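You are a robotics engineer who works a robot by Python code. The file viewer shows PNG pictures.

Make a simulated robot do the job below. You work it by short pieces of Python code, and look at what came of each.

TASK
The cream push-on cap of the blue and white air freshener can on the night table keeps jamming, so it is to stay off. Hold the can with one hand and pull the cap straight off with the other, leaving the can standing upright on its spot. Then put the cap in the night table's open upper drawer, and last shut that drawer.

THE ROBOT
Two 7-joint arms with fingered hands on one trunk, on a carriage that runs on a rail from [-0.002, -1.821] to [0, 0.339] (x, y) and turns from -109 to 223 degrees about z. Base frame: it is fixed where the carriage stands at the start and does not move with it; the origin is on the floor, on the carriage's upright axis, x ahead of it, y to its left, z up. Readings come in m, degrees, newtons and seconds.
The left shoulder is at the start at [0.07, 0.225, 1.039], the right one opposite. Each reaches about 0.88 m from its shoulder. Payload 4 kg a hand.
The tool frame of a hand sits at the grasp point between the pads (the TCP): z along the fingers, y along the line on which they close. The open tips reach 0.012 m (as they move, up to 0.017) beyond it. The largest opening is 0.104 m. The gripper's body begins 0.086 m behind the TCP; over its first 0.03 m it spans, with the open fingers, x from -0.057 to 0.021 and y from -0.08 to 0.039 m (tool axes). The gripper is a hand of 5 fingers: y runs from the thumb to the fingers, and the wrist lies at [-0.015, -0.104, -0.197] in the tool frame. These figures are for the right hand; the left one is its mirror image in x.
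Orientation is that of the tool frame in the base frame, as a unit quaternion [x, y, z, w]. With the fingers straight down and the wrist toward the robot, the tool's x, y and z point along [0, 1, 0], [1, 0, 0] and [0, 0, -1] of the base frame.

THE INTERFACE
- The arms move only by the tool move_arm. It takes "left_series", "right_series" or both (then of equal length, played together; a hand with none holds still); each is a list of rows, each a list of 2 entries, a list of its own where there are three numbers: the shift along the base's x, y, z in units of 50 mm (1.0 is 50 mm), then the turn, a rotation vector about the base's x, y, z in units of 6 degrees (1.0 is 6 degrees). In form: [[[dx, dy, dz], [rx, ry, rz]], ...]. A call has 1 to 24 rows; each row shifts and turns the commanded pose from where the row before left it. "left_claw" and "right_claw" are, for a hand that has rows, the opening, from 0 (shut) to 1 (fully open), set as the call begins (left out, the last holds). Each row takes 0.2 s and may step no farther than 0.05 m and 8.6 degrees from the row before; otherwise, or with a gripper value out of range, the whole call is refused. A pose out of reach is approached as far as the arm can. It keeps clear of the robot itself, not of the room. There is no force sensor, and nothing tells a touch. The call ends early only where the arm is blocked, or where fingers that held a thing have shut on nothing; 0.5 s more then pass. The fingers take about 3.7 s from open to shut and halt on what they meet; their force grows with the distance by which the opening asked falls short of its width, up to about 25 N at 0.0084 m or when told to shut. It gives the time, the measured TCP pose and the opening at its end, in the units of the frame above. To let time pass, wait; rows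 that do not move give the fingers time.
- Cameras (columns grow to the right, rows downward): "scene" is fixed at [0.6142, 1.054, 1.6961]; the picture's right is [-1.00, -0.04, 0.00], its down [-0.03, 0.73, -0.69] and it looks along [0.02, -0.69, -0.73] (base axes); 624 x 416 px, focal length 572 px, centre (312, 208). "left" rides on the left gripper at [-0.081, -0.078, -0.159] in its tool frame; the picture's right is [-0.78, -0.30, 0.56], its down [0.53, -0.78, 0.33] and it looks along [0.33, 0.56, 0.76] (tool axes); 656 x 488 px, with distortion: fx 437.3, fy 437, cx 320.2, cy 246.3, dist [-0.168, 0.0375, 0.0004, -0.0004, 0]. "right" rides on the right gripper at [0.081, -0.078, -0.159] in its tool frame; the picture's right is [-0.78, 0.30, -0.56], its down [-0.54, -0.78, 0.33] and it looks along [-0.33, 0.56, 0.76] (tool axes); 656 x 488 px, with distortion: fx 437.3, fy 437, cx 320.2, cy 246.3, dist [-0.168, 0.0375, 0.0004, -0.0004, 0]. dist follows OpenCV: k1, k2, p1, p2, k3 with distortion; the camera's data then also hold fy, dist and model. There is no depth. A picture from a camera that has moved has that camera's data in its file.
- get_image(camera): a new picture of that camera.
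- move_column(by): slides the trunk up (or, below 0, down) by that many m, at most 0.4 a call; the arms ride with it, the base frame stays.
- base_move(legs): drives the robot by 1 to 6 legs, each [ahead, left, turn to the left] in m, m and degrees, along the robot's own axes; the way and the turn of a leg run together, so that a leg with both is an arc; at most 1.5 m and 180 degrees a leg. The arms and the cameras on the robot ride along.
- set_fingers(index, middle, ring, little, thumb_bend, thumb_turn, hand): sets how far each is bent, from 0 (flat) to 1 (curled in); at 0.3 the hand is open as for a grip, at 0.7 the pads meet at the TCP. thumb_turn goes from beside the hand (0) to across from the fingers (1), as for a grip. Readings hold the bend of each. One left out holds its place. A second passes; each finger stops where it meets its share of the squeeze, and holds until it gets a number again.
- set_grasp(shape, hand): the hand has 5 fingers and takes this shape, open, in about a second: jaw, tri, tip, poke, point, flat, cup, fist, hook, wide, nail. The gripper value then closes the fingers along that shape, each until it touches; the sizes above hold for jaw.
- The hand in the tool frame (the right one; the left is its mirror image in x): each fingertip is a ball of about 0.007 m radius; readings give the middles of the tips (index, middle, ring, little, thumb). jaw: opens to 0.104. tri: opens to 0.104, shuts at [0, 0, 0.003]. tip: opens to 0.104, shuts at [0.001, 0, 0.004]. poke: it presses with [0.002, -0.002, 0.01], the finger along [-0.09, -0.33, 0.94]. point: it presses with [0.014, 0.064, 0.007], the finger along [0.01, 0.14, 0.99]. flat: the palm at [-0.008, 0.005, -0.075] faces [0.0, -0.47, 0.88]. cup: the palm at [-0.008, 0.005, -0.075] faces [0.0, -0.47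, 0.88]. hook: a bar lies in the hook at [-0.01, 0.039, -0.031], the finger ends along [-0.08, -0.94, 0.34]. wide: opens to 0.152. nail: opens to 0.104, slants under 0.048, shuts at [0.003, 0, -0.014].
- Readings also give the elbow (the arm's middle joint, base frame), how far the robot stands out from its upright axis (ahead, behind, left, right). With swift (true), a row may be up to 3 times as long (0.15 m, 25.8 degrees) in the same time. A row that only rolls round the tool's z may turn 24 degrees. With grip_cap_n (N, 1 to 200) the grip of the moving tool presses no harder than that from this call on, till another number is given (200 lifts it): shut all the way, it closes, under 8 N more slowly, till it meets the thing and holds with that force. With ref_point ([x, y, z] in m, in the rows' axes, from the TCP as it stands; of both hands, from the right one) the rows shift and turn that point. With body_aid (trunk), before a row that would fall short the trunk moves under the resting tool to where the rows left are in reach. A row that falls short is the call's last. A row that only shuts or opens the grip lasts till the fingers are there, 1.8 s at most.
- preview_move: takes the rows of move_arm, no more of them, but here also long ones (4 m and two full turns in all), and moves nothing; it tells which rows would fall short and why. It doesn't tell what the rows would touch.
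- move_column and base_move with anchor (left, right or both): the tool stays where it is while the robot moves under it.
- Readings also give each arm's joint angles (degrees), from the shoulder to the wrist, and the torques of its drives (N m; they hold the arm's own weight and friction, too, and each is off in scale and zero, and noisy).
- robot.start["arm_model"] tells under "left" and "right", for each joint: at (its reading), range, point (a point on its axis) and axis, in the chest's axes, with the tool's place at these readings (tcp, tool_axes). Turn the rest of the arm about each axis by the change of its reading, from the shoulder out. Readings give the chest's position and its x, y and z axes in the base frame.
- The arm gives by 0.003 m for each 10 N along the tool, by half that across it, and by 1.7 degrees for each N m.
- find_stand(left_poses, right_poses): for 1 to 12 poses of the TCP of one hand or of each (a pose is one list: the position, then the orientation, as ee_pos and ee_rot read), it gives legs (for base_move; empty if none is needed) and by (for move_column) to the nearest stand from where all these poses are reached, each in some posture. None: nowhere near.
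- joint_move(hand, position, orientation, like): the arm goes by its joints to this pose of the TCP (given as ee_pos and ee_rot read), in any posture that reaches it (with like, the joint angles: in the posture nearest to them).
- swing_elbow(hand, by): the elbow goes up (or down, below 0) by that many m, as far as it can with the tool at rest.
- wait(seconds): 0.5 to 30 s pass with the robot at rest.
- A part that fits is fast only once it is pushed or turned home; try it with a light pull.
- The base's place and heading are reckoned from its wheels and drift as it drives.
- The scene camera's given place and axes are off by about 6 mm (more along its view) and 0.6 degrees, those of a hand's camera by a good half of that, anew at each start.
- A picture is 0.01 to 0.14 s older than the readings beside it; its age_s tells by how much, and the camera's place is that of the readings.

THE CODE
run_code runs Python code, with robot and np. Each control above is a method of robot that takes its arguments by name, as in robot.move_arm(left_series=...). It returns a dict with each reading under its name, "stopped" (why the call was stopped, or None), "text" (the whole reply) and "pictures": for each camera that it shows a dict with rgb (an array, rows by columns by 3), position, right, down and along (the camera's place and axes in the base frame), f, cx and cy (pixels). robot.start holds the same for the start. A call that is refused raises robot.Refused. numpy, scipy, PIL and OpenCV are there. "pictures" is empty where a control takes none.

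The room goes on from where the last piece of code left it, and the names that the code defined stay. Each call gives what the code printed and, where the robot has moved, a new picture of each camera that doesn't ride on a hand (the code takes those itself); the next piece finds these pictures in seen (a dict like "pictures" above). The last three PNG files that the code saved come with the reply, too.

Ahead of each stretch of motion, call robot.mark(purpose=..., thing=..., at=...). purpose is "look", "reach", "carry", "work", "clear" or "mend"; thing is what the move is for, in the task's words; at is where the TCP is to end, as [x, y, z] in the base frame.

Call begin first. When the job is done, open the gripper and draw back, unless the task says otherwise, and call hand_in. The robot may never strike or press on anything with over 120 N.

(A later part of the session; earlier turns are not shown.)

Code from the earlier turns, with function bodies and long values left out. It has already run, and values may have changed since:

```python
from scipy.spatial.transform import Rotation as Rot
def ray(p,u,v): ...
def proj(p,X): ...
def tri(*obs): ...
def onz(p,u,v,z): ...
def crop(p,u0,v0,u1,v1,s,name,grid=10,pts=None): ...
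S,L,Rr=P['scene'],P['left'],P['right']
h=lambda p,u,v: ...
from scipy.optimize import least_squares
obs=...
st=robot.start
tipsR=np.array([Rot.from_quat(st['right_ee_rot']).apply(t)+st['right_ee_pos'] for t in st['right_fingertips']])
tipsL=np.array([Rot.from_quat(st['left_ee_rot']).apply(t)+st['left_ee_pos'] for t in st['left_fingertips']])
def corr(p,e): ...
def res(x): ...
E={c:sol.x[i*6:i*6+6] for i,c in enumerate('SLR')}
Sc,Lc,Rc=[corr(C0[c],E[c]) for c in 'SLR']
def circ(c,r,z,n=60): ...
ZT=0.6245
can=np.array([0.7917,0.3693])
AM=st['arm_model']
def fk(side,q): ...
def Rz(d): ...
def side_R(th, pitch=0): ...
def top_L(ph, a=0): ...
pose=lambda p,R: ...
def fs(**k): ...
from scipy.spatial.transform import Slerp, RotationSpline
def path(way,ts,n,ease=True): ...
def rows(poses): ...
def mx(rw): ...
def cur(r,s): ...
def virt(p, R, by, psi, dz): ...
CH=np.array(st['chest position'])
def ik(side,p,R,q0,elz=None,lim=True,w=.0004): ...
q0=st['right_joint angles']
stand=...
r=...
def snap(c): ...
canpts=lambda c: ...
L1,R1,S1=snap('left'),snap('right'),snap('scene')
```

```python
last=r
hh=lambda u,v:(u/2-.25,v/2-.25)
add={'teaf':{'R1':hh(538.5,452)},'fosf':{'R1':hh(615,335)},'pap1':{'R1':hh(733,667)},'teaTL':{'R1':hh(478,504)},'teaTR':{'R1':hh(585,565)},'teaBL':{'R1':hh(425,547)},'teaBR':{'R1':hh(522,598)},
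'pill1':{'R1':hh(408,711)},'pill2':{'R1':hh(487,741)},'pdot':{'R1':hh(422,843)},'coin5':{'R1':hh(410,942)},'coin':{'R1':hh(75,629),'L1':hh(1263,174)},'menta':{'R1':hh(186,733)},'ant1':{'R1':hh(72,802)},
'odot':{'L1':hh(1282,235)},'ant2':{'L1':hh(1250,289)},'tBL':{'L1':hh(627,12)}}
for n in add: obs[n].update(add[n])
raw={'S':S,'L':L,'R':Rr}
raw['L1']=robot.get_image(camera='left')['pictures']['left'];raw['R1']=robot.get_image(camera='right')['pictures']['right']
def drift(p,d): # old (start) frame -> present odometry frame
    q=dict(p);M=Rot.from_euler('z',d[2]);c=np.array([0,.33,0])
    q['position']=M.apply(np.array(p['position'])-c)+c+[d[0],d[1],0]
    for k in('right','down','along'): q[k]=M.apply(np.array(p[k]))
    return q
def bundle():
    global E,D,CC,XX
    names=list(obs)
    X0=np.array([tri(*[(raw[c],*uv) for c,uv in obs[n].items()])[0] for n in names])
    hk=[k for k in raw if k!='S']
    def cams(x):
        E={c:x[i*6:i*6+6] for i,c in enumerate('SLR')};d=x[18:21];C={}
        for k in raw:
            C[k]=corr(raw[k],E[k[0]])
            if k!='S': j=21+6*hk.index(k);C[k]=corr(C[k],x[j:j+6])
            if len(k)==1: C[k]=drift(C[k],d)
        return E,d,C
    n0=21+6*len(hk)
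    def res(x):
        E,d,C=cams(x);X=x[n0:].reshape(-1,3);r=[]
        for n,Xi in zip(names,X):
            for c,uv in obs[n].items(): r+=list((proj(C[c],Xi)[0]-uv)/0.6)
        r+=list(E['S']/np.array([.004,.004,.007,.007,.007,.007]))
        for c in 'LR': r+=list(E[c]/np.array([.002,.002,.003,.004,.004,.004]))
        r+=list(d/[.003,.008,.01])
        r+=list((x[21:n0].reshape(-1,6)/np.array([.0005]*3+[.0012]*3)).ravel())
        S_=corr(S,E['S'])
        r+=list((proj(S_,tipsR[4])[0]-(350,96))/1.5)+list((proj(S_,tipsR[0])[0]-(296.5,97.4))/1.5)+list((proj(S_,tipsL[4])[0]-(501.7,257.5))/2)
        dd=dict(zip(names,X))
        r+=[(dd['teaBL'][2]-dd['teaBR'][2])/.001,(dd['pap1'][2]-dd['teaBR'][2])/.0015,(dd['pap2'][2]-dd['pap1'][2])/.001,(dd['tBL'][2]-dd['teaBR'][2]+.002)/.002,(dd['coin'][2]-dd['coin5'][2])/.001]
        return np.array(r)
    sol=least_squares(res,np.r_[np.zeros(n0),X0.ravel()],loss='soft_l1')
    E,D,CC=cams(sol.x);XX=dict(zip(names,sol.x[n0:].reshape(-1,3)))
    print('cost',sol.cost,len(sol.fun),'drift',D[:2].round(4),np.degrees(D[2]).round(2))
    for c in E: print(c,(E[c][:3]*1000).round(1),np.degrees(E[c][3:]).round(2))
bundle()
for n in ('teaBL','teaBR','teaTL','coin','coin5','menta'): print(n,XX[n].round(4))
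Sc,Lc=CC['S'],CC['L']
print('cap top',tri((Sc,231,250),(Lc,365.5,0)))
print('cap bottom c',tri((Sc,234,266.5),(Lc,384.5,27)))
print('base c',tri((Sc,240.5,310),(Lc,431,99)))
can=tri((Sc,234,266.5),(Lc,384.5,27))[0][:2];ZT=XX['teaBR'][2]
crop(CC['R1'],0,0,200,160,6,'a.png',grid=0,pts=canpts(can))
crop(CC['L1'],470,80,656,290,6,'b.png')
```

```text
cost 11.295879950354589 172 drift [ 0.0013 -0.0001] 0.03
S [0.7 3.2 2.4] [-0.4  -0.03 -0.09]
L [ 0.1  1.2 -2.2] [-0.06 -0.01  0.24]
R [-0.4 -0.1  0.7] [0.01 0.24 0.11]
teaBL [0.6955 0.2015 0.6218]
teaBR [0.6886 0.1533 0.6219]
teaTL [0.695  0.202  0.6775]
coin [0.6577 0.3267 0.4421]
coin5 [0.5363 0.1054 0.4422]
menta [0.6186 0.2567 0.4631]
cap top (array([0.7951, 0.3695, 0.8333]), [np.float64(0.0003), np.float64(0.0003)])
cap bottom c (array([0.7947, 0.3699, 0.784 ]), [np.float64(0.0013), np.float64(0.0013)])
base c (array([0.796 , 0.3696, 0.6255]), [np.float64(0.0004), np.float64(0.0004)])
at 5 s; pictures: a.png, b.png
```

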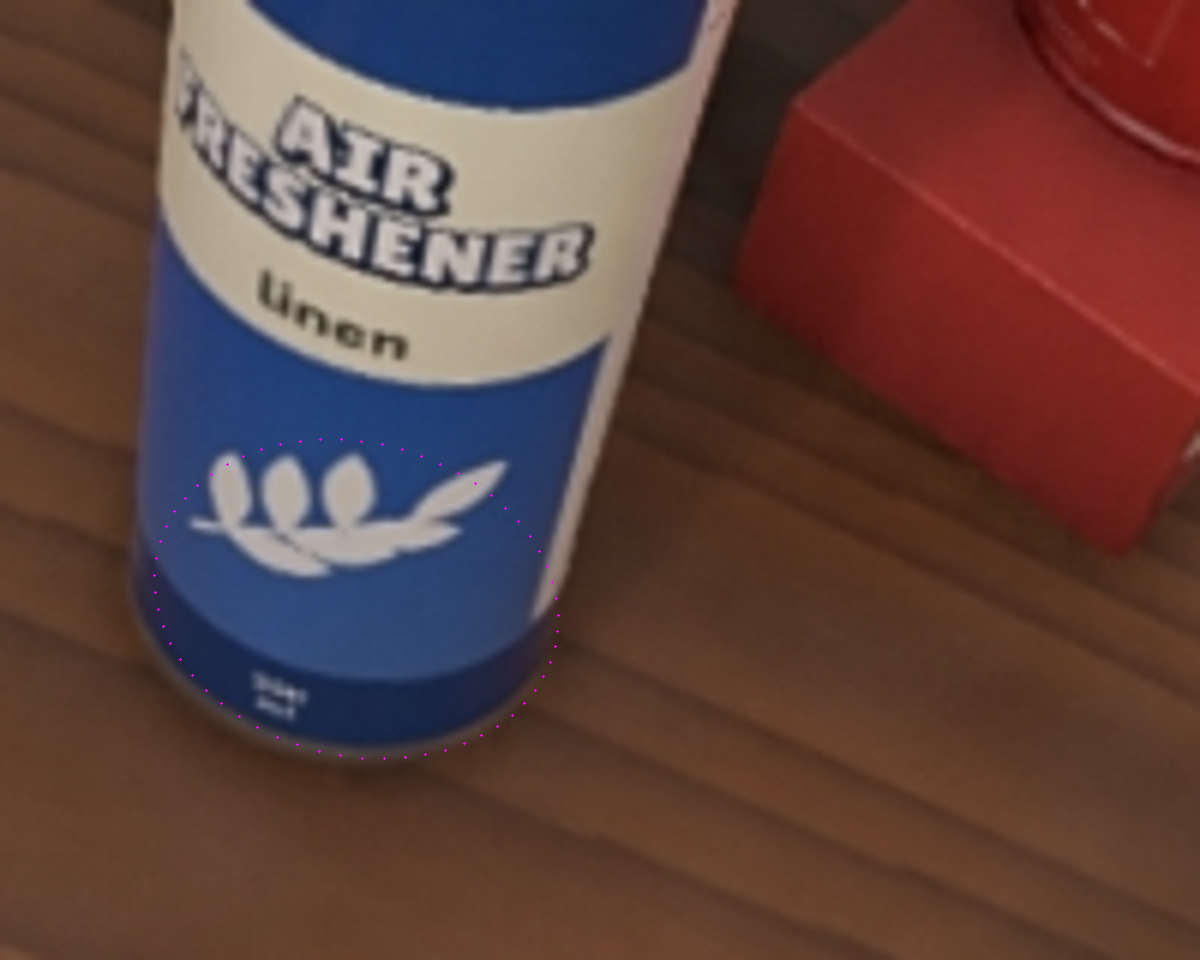

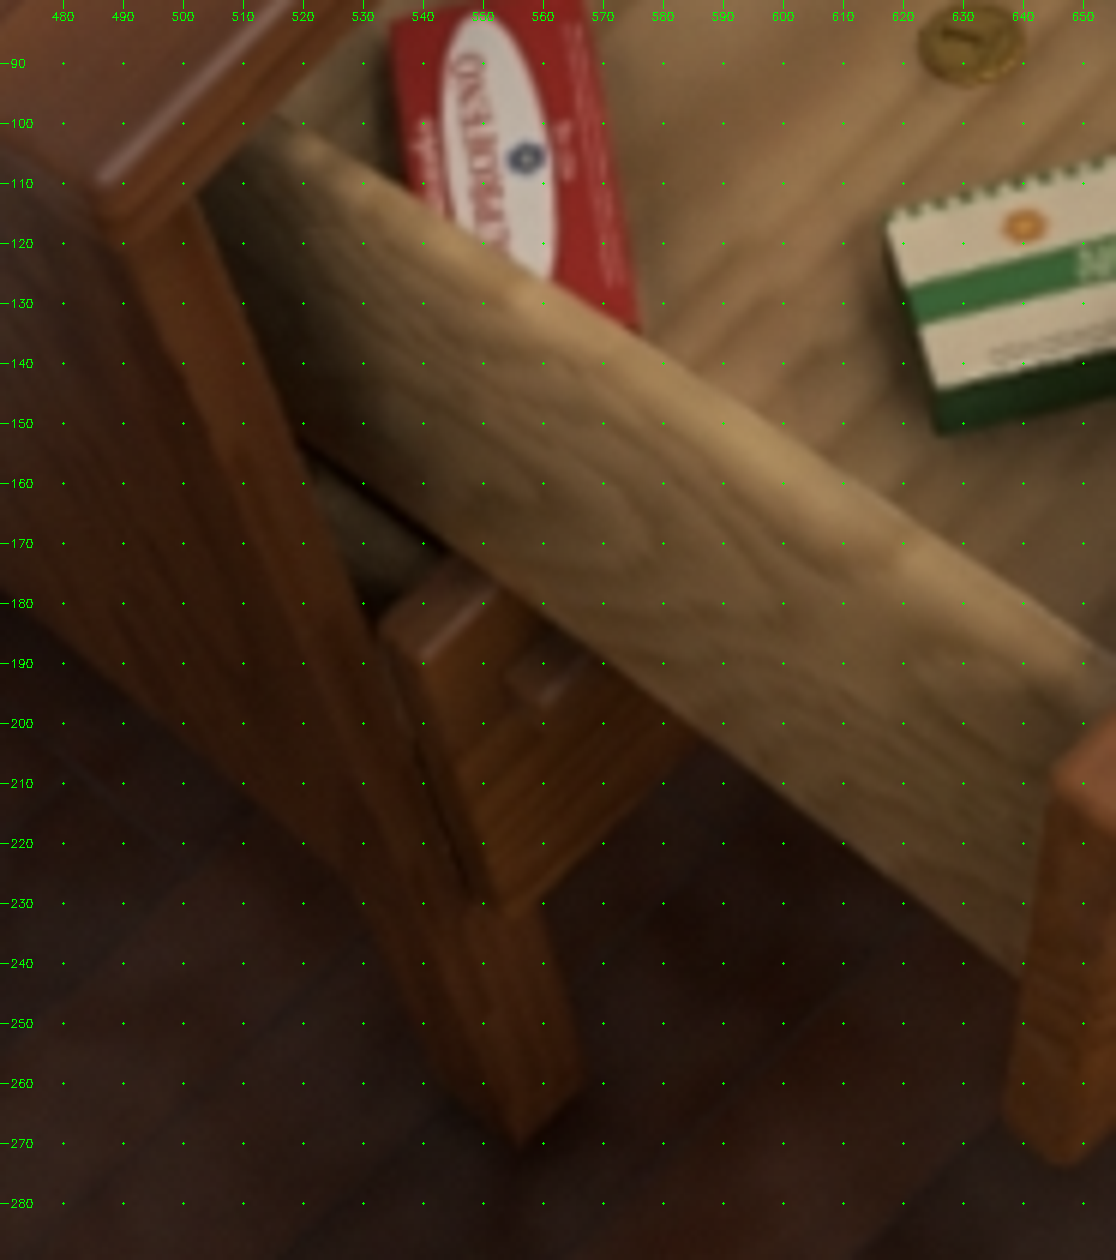

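```python
can=np.array([.7947,.3708]);ZT=.622;ZF=.441
def seg(a,b,r0,r1,n=5): return [np.r_[np.array(a)*(1-t)+np.array(b)*t,r0*(1-t)+r1*t] for t in np.linspace(0,1,n)]
def hand(side,gap=.104):
    g=gap/2+.007;k=(.059-g);B=[]
    for xt,xm,zt in((.006,.013,.004),(-.011,-.008,.005),(-.028,-.029,0),(-.043,-.048,-.017)):
        tip=(xt,g,zt+k*.22);pip=((xt+xm)/2,.064-k*.55,-.035+k*.3+min(zt,0)*.6);mcp=(xm,.028,-.078)
        B+=seg(tip,pip,.008,.01)+seg(pip,mcp,.01,.011)+seg(mcp,(-.015+(xm+.015)*.7,-.04,-.115),.012,.016,7)
    B+=seg((0,-g,.002+k*.2),(0,-.045+k*.5,-.04),.008,.013)+seg((0,-.045+k*.5,-.04),(0,-.028,-.085),.016,.02)
    B+=seg((-.015,-.06,-.138),(-.015,-.104,-.197),.036,.055,5)
    B+=seg((.02,-.085,-.17),(.081,-.085,-.17),.012,.012)+[np.array([.085,-.085,-.168,.028])]
    B=np.array(B)
    if side=='left': B[:,0]*=-1
    return B
def dcyl(P,c,r,z0,z1):
    a=np.linalg.norm(P[:,:2]-c,axis=1)-r;b=np.maximum(z0-P[:,2],P[:,2]-z1)
    return np.hypot(np.maximum(a,0),np.maximum(b,0))+np.minimum(np.maximum(a,b),0)
def dbox(P,lo,hi):
    q=np.maximum(np.array(lo)-P,P-np.array(hi));return np.linalg.norm(np.maximum(q,0),axis=1)+np.minimum(q.max(1),0)
OB={'can':lambda P:dcyl(P,can,.029,ZT,.833),'flask':lambda P:dcyl(P,[.907,.403],.043,ZT,.945),
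'red':lambda P:dbox(P,(.859,.25,ZT),(.98,.35,.667)),'jar':lambda P:dcyl(P,[.932,.30],.036,.66,.73),'bunny':lambda P:dbox(P,(.84,.03,ZT),(1.03,.22,.76)),
'tea':lambda P:dbox(P,(.688,.13,ZT),(.845,.203,.678)),'table':lambda P:dbox(P,(.670,.005,.6),(1.07,.53,ZT)),
'front':lambda P:dbox(P,(.482,.025,.42),(.498,.508,.592)),'fwall':lambda P:dbox(P,(.497,.047,.42),(.509,.487,.572)),'bar':lambda P:dbox(P,(.464,.043,.54),(.483,.49,.56)),
'swl':lambda P:dbox(P,(.497,.474,.42),(.7,.487,.572)),'swr':lambda P:dbox(P,(.497,.047,.42),(.7,.06,.572))}
def clear(side,poses,gap=.104):
    B=hand(side,gap);o={}
    for k,f in OB.items():
        o[k]=round(float(min((f(R.apply(B[:,:3])+p)-B[:,3]).min() for p,R in poses)),3)
    return {k:v for k,v in o.items() if v<.06}
def hh_clear(pl,pr,gl=.104,gr=.104):
    A,B=hand('left',gl),hand('right',gr)
    return round(float(min((np.linalg.norm((Rl.apply(A[:,:3])+l)[:,None]-(R2.apply(B[:,:3])+r_)[None],axis=2)-A[:,3][:,None]-B[:,3][None]).min() for (l,Rl),(r_,R2) in zip(pl,pr))),3)
RG=side_R(66,2);gR=np.r_[can,.745]
LG=top_L(-58,10);gL=np.r_[can,.816]
preR=gR-RG.apply([0,0,.05])+[0,0,.003];preL=gL+[-.004,.002,.052]
pl0,pr0=cur(last,'left'),cur(last,'right')
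def mid(R0,R1,t): return Slerp([0,1],Rot.concatenate([R0,R1]))(t)
PR=path([pr0,(np.array([.725,.255,.77]),mid(pr0[1],RG,.72)),(preR,RG)],[0,.65,1],18)
PL=path([pl0,(np.array([.70,.47,.885]),mid(pl0[1],LG,.7)),(preL,LG)],[0,.65,1],18)
print(mx(rows(PL)),mx(rows(PR)))
print(clear('left',PL),clear('right',PR),hh_clear(PL,PR))
print(clear('left',[(gL,LG)]),clear('right',[(gR,RG)]),hh_clear([(gL,LG)],[(gR,RG)]))
print(robot.preview_move(left_series=rows(PL+[(gL,LG),(gL+[0,0,.08],LG)]),right_series=rows(PR+[(gR,RG),(gR+RG.apply([0,0,.01]),RG)]))['text'])
```

```text
(np.float64(0.0333), np.float64(3.45)) (np.float64(0.0148), np.float64(6.83))
{'can': 0.028, 'flask': 0.026} {'can': 0.037, 'red': 0.048, 'jar': 0.059, 'bunny': 0.03, 'tea': 0.03} 0.093
{'can': 0.011, 'flask': 0.024} {'can': 0.015, 'flask': 0.026, 'red': 0.032, 'jar': 0.048, 'tea': 0.037} 0.037
every row is in reach
left fingertips at the last pose, as now bent (base frame): [[0.821, 0.319, 0.892], [0.836, 0.327, 0.894], [0.85, 0.334, 0.901], [0.858, 0.343, 0.923], [0.764, 0.421, 0.894]]
right fingertips at the last pose, as now bent (base frame): [[0.853, 0.359, 0.749], [0.854, 0.359, 0.732], [0.852, 0.355, 0.715], [0.843, 0.338, 0.701], [0.746, 0.406, 0.743]]
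at 5 s; pictures: scene
```

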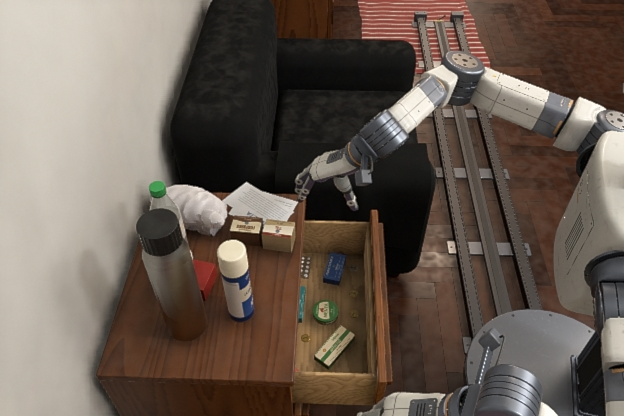

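```python
LD=top_L(-95,8)
print(robot.preview_move(left_series=rows([pl0,PL[9],(preL,LG),(gL,LG),(gL+[0,0,.07],LG),(np.array([.6,.27,.78]),LD),(np.array([.562,.214,.63]),LD),(np.array([.562,.214,.47]),LD)]))['text'])
robot.mark(purpose="reach",thing="air freshener can",at=[float(x) for x in gR])
r=robot.move_arm(left_series=rows(PL),right_series=rows(PR),left_claw=.88,right_claw=.88)
print(r['text']);last=r
cmd={'left':PL[-1],'right':PR[-1]}
raw2={'L2':robot.get_image(camera='left')['pictures']['left'],'R2':robot.get_image(camera='right')['pictures']['right']}
L2,R2=corr(raw2['L2'],E['L']),corr(raw2['R2'],E['R'])
def tips(r,s): return Rot.from_quat(r[s+'_ee_rot']).apply(r[s+'_fingertips'])+r[s+'_ee_pos']
canpts=lambda c:np.r_[circ(c,.028,ZT),circ(c,.029,.784),circ(c,.028,.832)]
pp=np.r_[canpts(can),tips(r,'left'),tips(r,'right')]
crop(L2,0,0,656,488,2,'a.png',grid=0,pts=pp);crop(R2,0,0,656,488,2,'b.png',grid=0,pts=pp)
```

```text
every row is in reach
left fingertips at the last pose, as now bent (base frame): [[0.552, 0.157, 0.466], [0.568, 0.154, 0.468], [0.585, 0.152, 0.474], [0.597, 0.154, 0.495], [0.568, 0.273, 0.468]]
time: 10.0
left_ee_pos: [0.7914, 0.3731, 0.8675]
left_ee_rot: [0.958, 0.273, 0.083, -0.024]
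left_finger_gap: 0.0899
left_shape: jaw
left_bend: [0.35, 0.35, 0.34, 0.35, 0.36, 0.98]
left_fingertips: [[-0.0057, 0.0521, 0.0038], [0.0117, 0.0537, 0.0039], [0.0266, 0.0536, 0.0003], [0.0427, 0.0532, -0.0165], [0.0002, -0.0526, 0.0035]]
left_joint angles: [89.3, 18.5, -39.6, 42.9, 60.8, -84.8, -33.9]
left_joint torques: [20.95, -0.07, 3.37, 5.64, -0.04, 0.79, 0.04]
left_elbow: [0.4559, 0.5561, 0.9098]
right_ee_pos: [0.7754, 0.3266, 0.7498]
right_ee_rot: [0.604, 0.39, 0.582, -0.38]
right_finger_gap: 0.0899
right_shape: jaw
right_bend: [0.35, 0.35, 0.35, 0.35, 0.36, 0.98]
right_fingertips: [[0.0061, 0.0531, 0.0038], [-0.0111, 0.0524, 0.0037], [-0.0265, 0.0534, 0.0003], [-0.0427, 0.0537, -0.0171], [0.0003, -0.0531, 0.0032]]
right_joint angles: [59.3, 0.6, -57.6, 53.5, -142.3, 5.4, -81.7]
right_joint torques: [21.26, -2.9, 6.77, 4.91, -0.25, -0.99, 0.01]
right_elbow: [0.31, 0.043, 0.7328]
left joints allow a turn about the tool's z of: [10.0, -120.0]
right joints allow a turn about the tool's z of: [80.0, -40.0]
trunk travel left (down, up): [-0.394, 0.546]
robot x, y, heading: [0.0026, 0.3283, -12.6]
stands out: [0.837, 0.228, 0.394, 2.341]
chest position: [0.001, 0.3293, 0.8986]
chest axes: [[0.9757, -0.2189, 0.0], [0.2189, 0.9757, 0.0], [0.0, 0.0, 1.0]]
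at 10 s; pictures: scene, a.png, b.png
```

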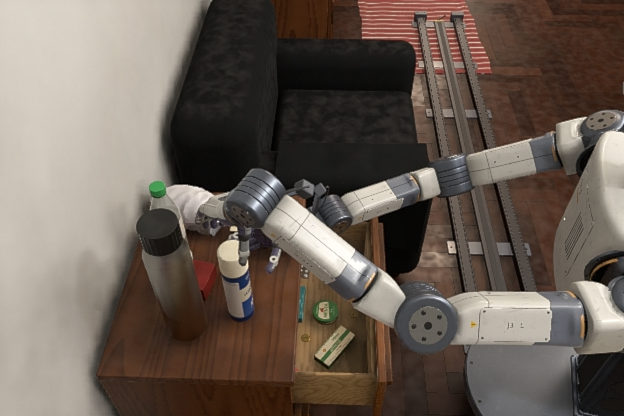

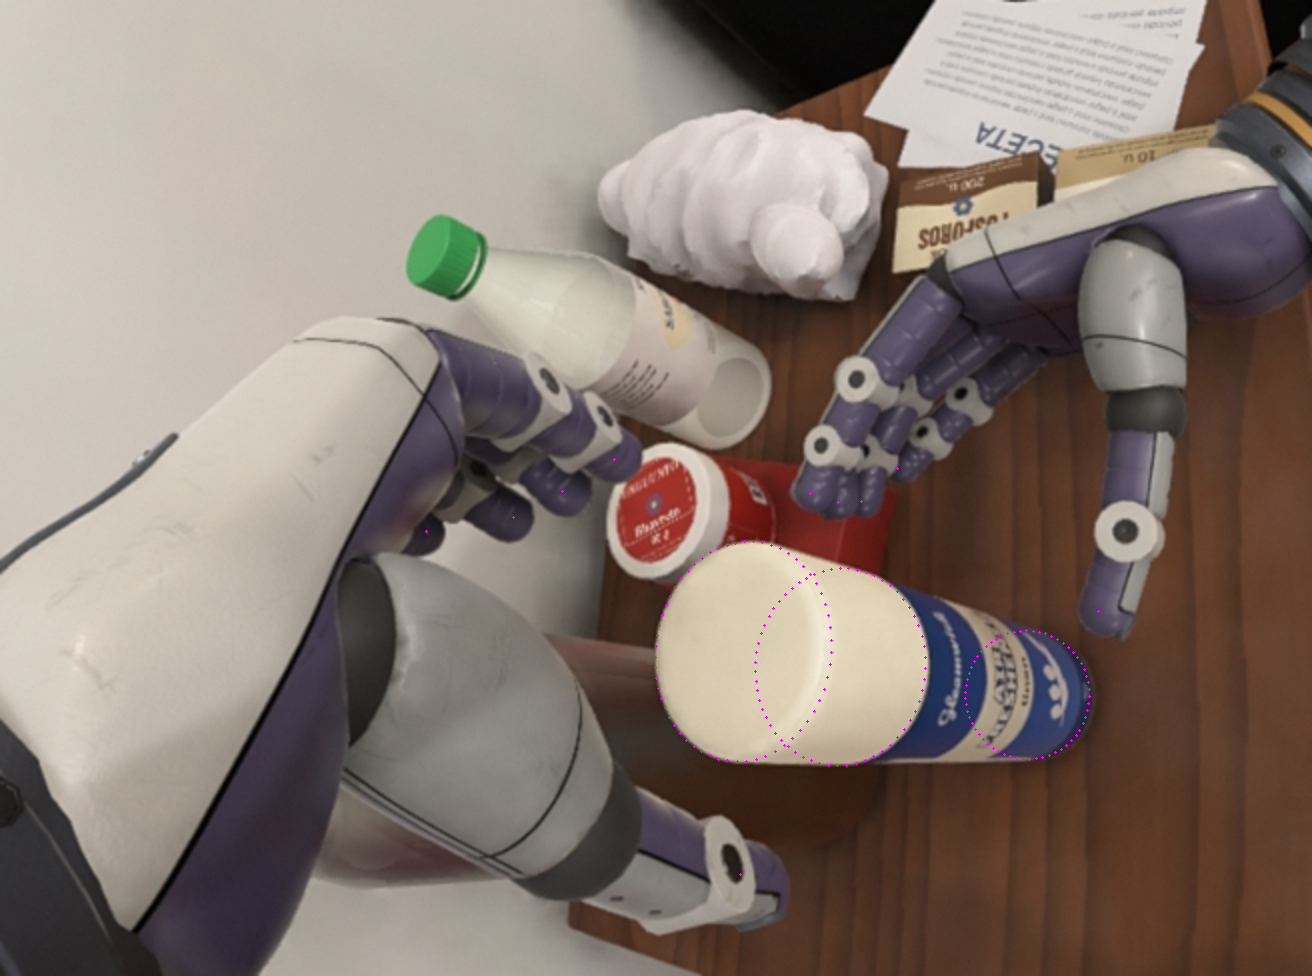

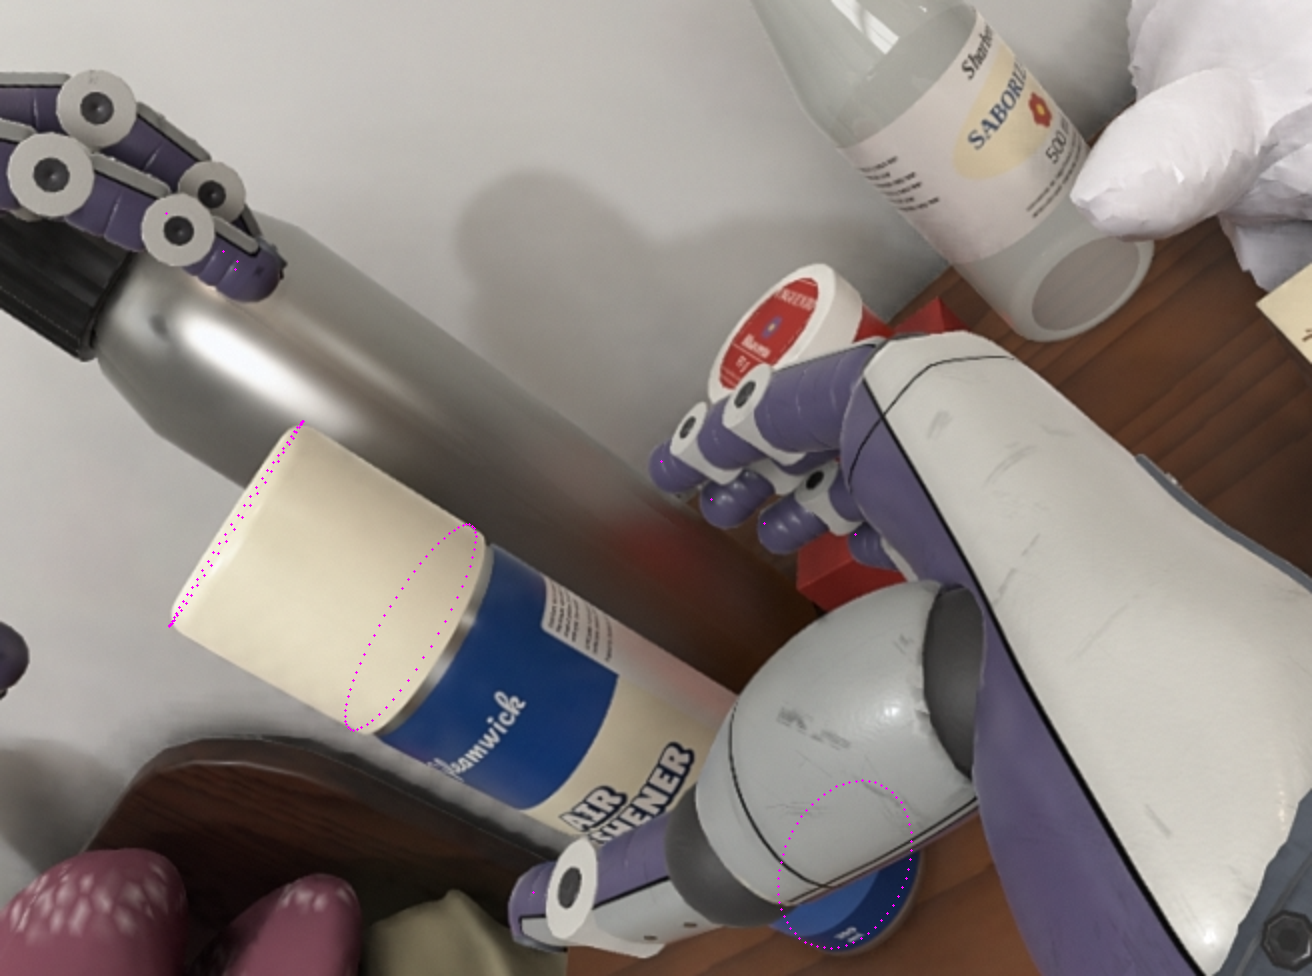

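```python
def avg(s): 
    p,R=cur(last,s);return ((p+cmd[s][0])/2,cmd[s][1])
gR=np.r_[can,.744]+RG.apply([0,0,.002])
gL=np.r_[can,.805]-LG.apply([.004,0,.004])
PR=path([avg('right'),(gR,RG)],[0,1],5)
robot.mark(purpose="reach",thing="air freshener can",at=[float(x) for x in gR])
PL=path([avg('left'),(gL,LG)],[0,1],9)
r=robot.move_arm(right_series=rows(PR));print(r['stopped'],r['right_ee_pos'],gR)
cmd['right']=PR[-1]
Z=[[0,0,0],[0,0,0]]
if r['stopped'] is None and np.linalg.norm(r['right_ee_pos']-gR)<.004:
    robot.mark(purpose="reach",thing="cream cap",at=[float(x) for x in gL])
    r=robot.move_arm(left_series=rows(PL),right_series=[Z]*9,right_claw=0)
    cmd['left']=PL[-1]
print(r['text']);last=r
def look(extra=None):
    global Ln,Rn
    Ln,Rn=snap('left'),snap('right')
    pp=np.r_[canpts(can),tips(last,'left'),tips(last,'right')]
    if extra is not None: pp=np.r_[pp,extra]
    for p,n in((Ln,'a.png'),(Rn,'b.png')):
        d=pp-p['position'];ok=(d@p['along'])/np.linalg.norm(d,axis=1)>.6
        crop(p,0,0,656,488,2,n,grid=0,pts=pp[ok])
canpts=lambda c:np.r_[circ(c,.028,ZT),circ(c,.029,.782),circ(c,.028,.832)]
look()
```

```text
None [0.7952, 0.3721, 0.7425] [0.79551298 0.37262598 0.7439302 ]
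time: 14.3
left_ee_pos: [0.7898, 0.3681, 0.8083]
left_ee_rot: [0.958, 0.273, 0.084, -0.024]
left_finger_gap: 0.0899
left_shape: jaw
left_bend: [0.35, 0.35, 0.34, 0.35, 0.36, 0.98]
left_fingertips: [[-0.0057, 0.0521, 0.0038], [0.0117, 0.0537, 0.0039], [0.0266, 0.0536, 0.0003], [0.0427, 0.0532, -0.0165], [0.0002, -0.0526, 0.0035]]
left_joint angles: [81.6, 20.2, -39.3, 49.4, 59.8, -81.3, -32.2]
left_joint torques: [21.62, -0.2, 3.69, 5.12, -0.11, 0.76, 0.03]
left_elbow: [0.4538, 0.5661, 0.8692]
right_ee_pos: [0.7948, 0.3727, 0.7431]
right_ee_rot: [0.603, 0.391, 0.584, -0.378]
right_finger_gap: 0.0453
right_shape: jaw
right_bend: [0.51, 0.51, 0.51, 0.54, 0.55, 1.0]
right_fingertips: [[0.0066, 0.0324, 0.0034], [-0.0116, 0.0321, 0.0045], [-0.0278, 0.0333, -0.0003], [-0.0435, 0.0296, -0.012], [0.001, -0.0316, 0.0028]]
right_joint angles: [64.6, -8.9, -63.3, 37.3, -139.5, -1.6, -80.6]
right_joint torques: [21.53, -2.92, 5.88, 3.45, 0.07, -0.78, 0.1]
right_elbow: [0.3323, 0.0956, 0.7604]
left joints allow a turn about the tool's z of: [20.0, -120.0]
right joints allow a turn about the tool's z of: [60.0, -20.0]
trunk travel left (down, up): [-0.394, 0.546]
robot x, y, heading: [0.0026, 0.3283, -12.6]
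stands out: [0.838, 0.228, 0.405, 2.341]
chest position: [0.0008, 0.3293, 0.8986]
chest axes: [[0.9757, -0.2189, 0.0003], [0.2189, 0.9757, 0.0001], [-0.0003, 0.0, 1.0]]
at 14 s; pictures: scene, a.png, b.png
```

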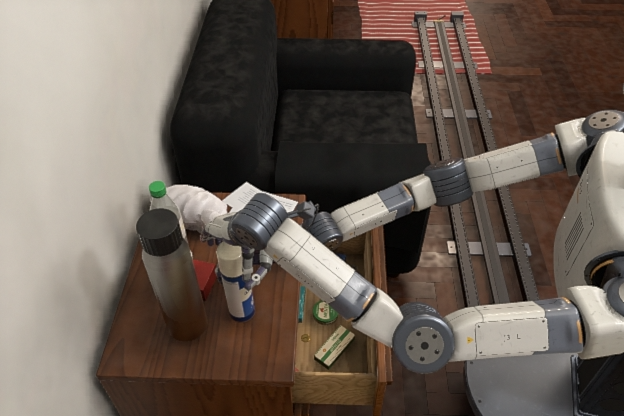

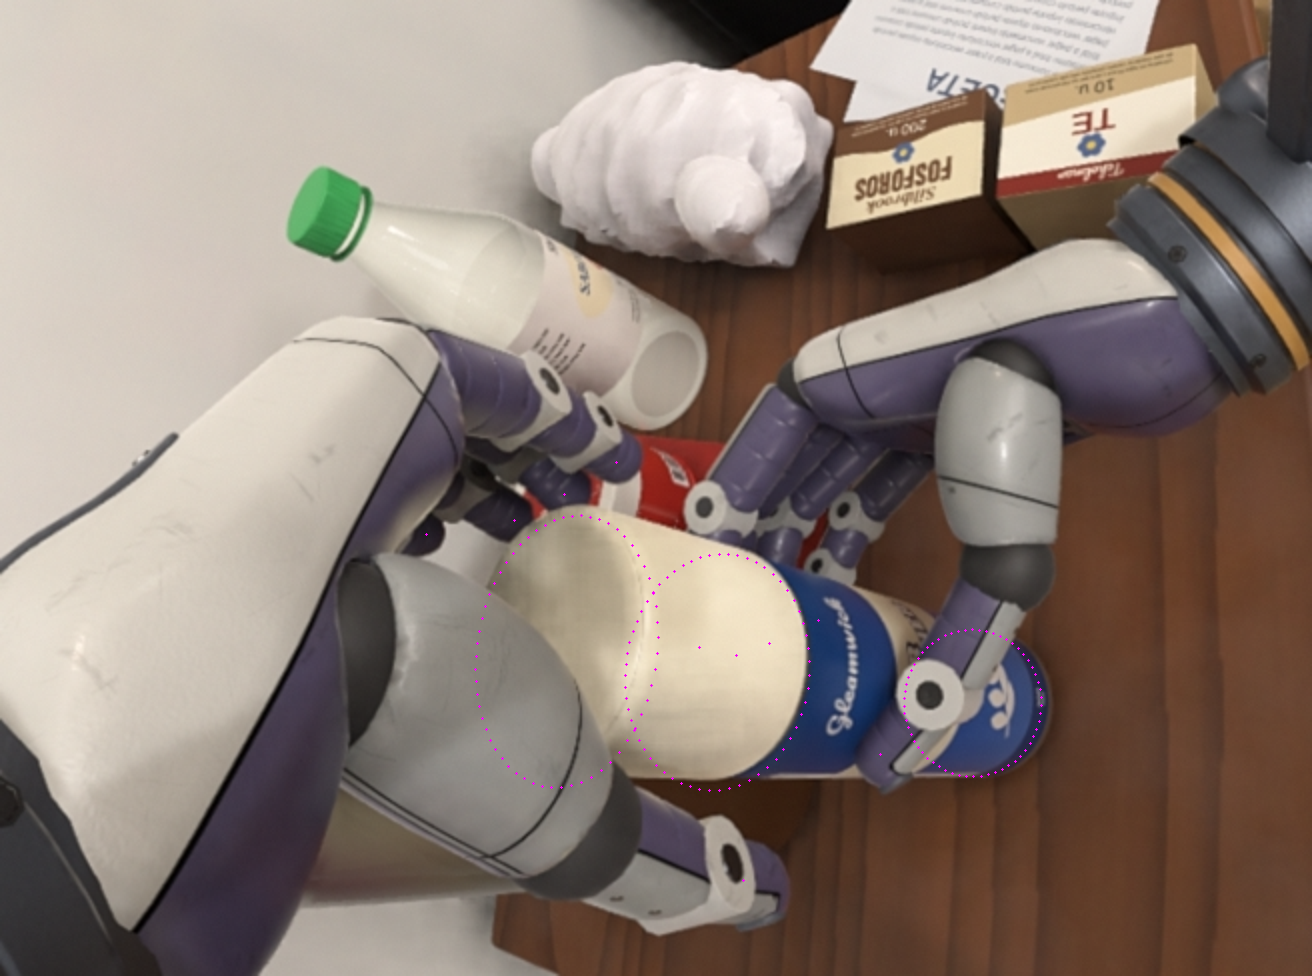

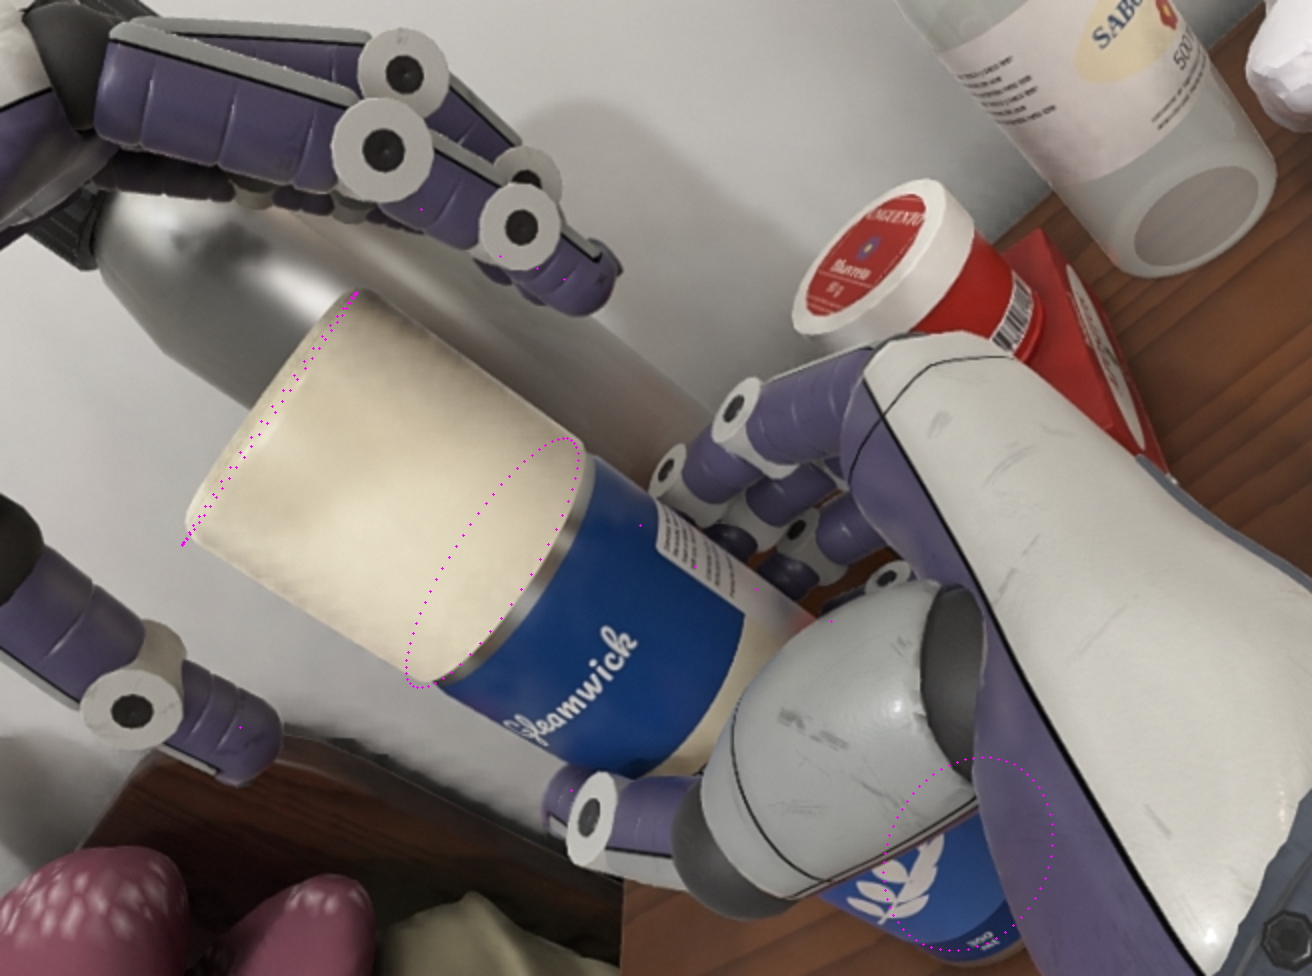

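```python
robot.mark(purpose="reach",thing="cream cap",at=[float(x) for x in gL])
r=robot.move_arm(left_series=[Z],left_claw=0)
print(r['text']);last=r;look()
```

```text
time: 16.7
left_ee_pos: [0.7894, 0.3683, 0.8085]
left_ee_rot: [0.958, 0.272, 0.083, -0.024]
left_finger_gap: 0.0449
left_shape: jaw
left_bend: [0.51, 0.5, 0.54, 0.55, 0.55, 1.0]
left_fingertips: [[-0.0067, 0.0317, 0.0045], [0.0117, 0.034, 0.0037], [0.0274, 0.0282, 0.0004], [0.0434, 0.0282, -0.0121], [-0.0005, -0.031, 0.0025]]
left_joint angles: [81.7, 20.2, -39.3, 49.3, 59.9, -81.4, -32.2]
left_joint torques: [21.84, -0.26, 3.85, 5.01, -0.15, 0.98, -0.04]
left_elbow: [0.4538, 0.5661, 0.8692]
right_ee_pos: [0.7948, 0.3728, 0.7431]
right_ee_rot: [0.603, 0.391, 0.583, -0.378]
right_finger_gap: 0.0451
right_shape: jaw
right_bend: [0.51, 0.51, 0.51, 0.54, 0.55, 1.0]
right_fingertips: [[0.0066, 0.0313, 0.005], [-0.0116, 0.0321, 0.0045], [-0.0278, 0.0333, -0.0003], [-0.0423, 0.0296, -0.0118], [0.001, -0.0316, 0.0028]]
right_joint angles: [64.7, -8.9, -63.5, 37.3, -139.4, -1.6, -80.4]
right_joint torques: [20.28, -2.68, 5.0, 2.99, -0.12, -0.67, 0.11]
right_elbow: [0.3308, 0.0942, 0.7679]
left joints allow a turn about the tool's z of: [20.0, -120.0]
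trunk travel left (down, up): [-0.394, 0.546]
robot x, y, heading: [0.0026, 0.3283, -12.6]
stands out: [0.826, 0.228, 0.405, 2.341]
chest position: [0.0006, 0.3294, 0.8986]
chest axes: [[0.9757, -0.2189, 0.0005], [0.2189, 0.9757, 0.0001], [-0.0005, 0.0, 1.0]]
at 17 s; pictures: scene, a.png, b.png
```

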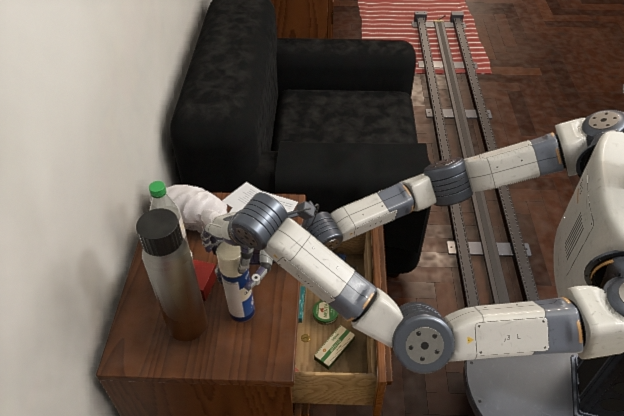

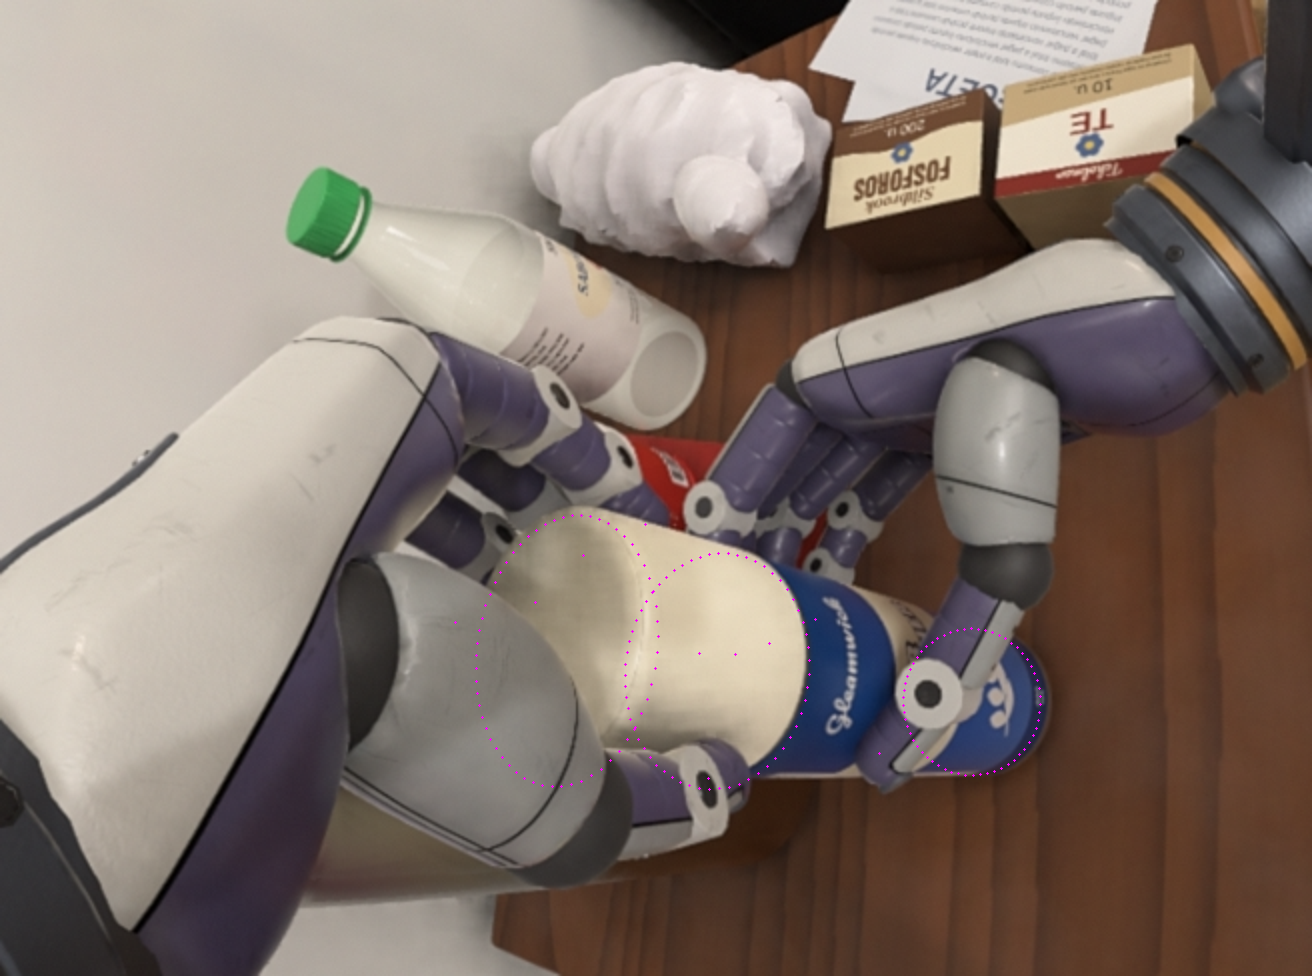

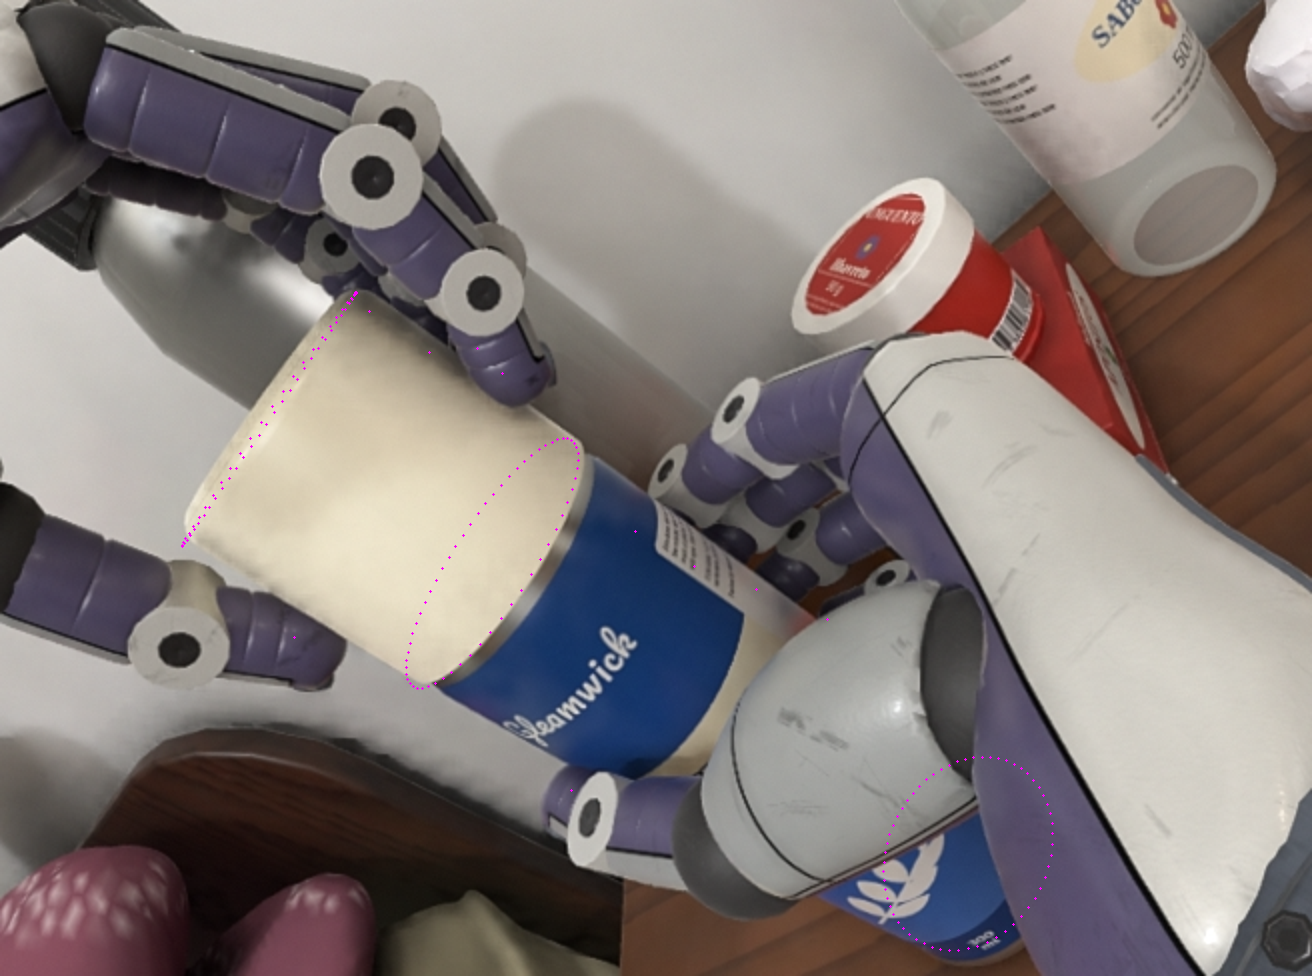

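```python
Lg,Rg_=Ln,Rn
robot.mark(purpose="work",thing="cream cap",at=[float(x) for x in gL+[0,0,.026]])
dz=[.002,.002,.002,.003,.003,.003,.003,.004,.004]
r=robot.move_arm(left_series=[[[0,0,d/.05],[0,0,0]] for d in dz])
cmd['left']=(cmd['left'][0]+[0,0,sum(dz)],cmd['left'][1])
print(r['text']);last=r;look()
```

```text
time: 19.0
left_ee_pos: [0.7917, 0.3687, 0.835]
left_ee_rot: [0.958, 0.273, 0.084, -0.024]
left_finger_gap: 0.0441
left_shape: jaw
left_bend: [0.51, 0.5, 0.56, 0.55, 0.55, 1.0]
left_fingertips: [[-0.0067, 0.0317, 0.0045], [0.0125, 0.034, 0.0047], [0.028, 0.0277, 0.0001], [0.0434, 0.0282, -0.0121], [-0.0005, -0.031, 0.0025]]
left_joint angles: [84.9, 19.1, -39.1, 46.5, 59.8, -82.9, -32.9]
left_joint torques: [20.97, -0.09, 3.57, 5.58, -0.04, 0.78, 0.01]
left_elbow: [0.4583, 0.5588, 0.8868]
right_ee_pos: [0.7941, 0.3724, 0.7433]
right_ee_rot: [0.603, 0.391, 0.583, -0.378]
right_finger_gap: 0.0446
right_shape: jaw
right_bend: [0.51, 0.51, 0.51, 0.54, 0.55, 1.0]
right_fingertips: [[0.006, 0.0308, 0.0046], [-0.0116, 0.0321, 0.0045], [-0.0264, 0.0332, 0.0001], [-0.0437, 0.0301, -0.0118], [0.001, -0.0316, 0.0028]]
right_joint angles: [64.4, -8.9, -62.9, 37.6, -139.7, -1.4, -80.8]
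right_joint torques: [19.37, -1.84, 4.6, 2.33, -0.16, -0.16, 0.03]
right_elbow: [0.3306, 0.0955, 0.7625]
left joints allow a turn about the tool's z of: [20.0, -120.0]
trunk travel left (down, up): [-0.394, 0.546]
robot x, y, heading: [0.0026, 0.3283, -12.6]
stands out: [0.827, 0.228, 0.398, 2.341]
chest position: [0.0005, 0.3294, 0.8986]
chest axes: [[0.9757, -0.2189, 0.0006], [0.2189, 0.9757, 0.0], [-0.0006, 0.0001, 1.0]]
at 19 s; pictures: scene, a.png, b.png
```

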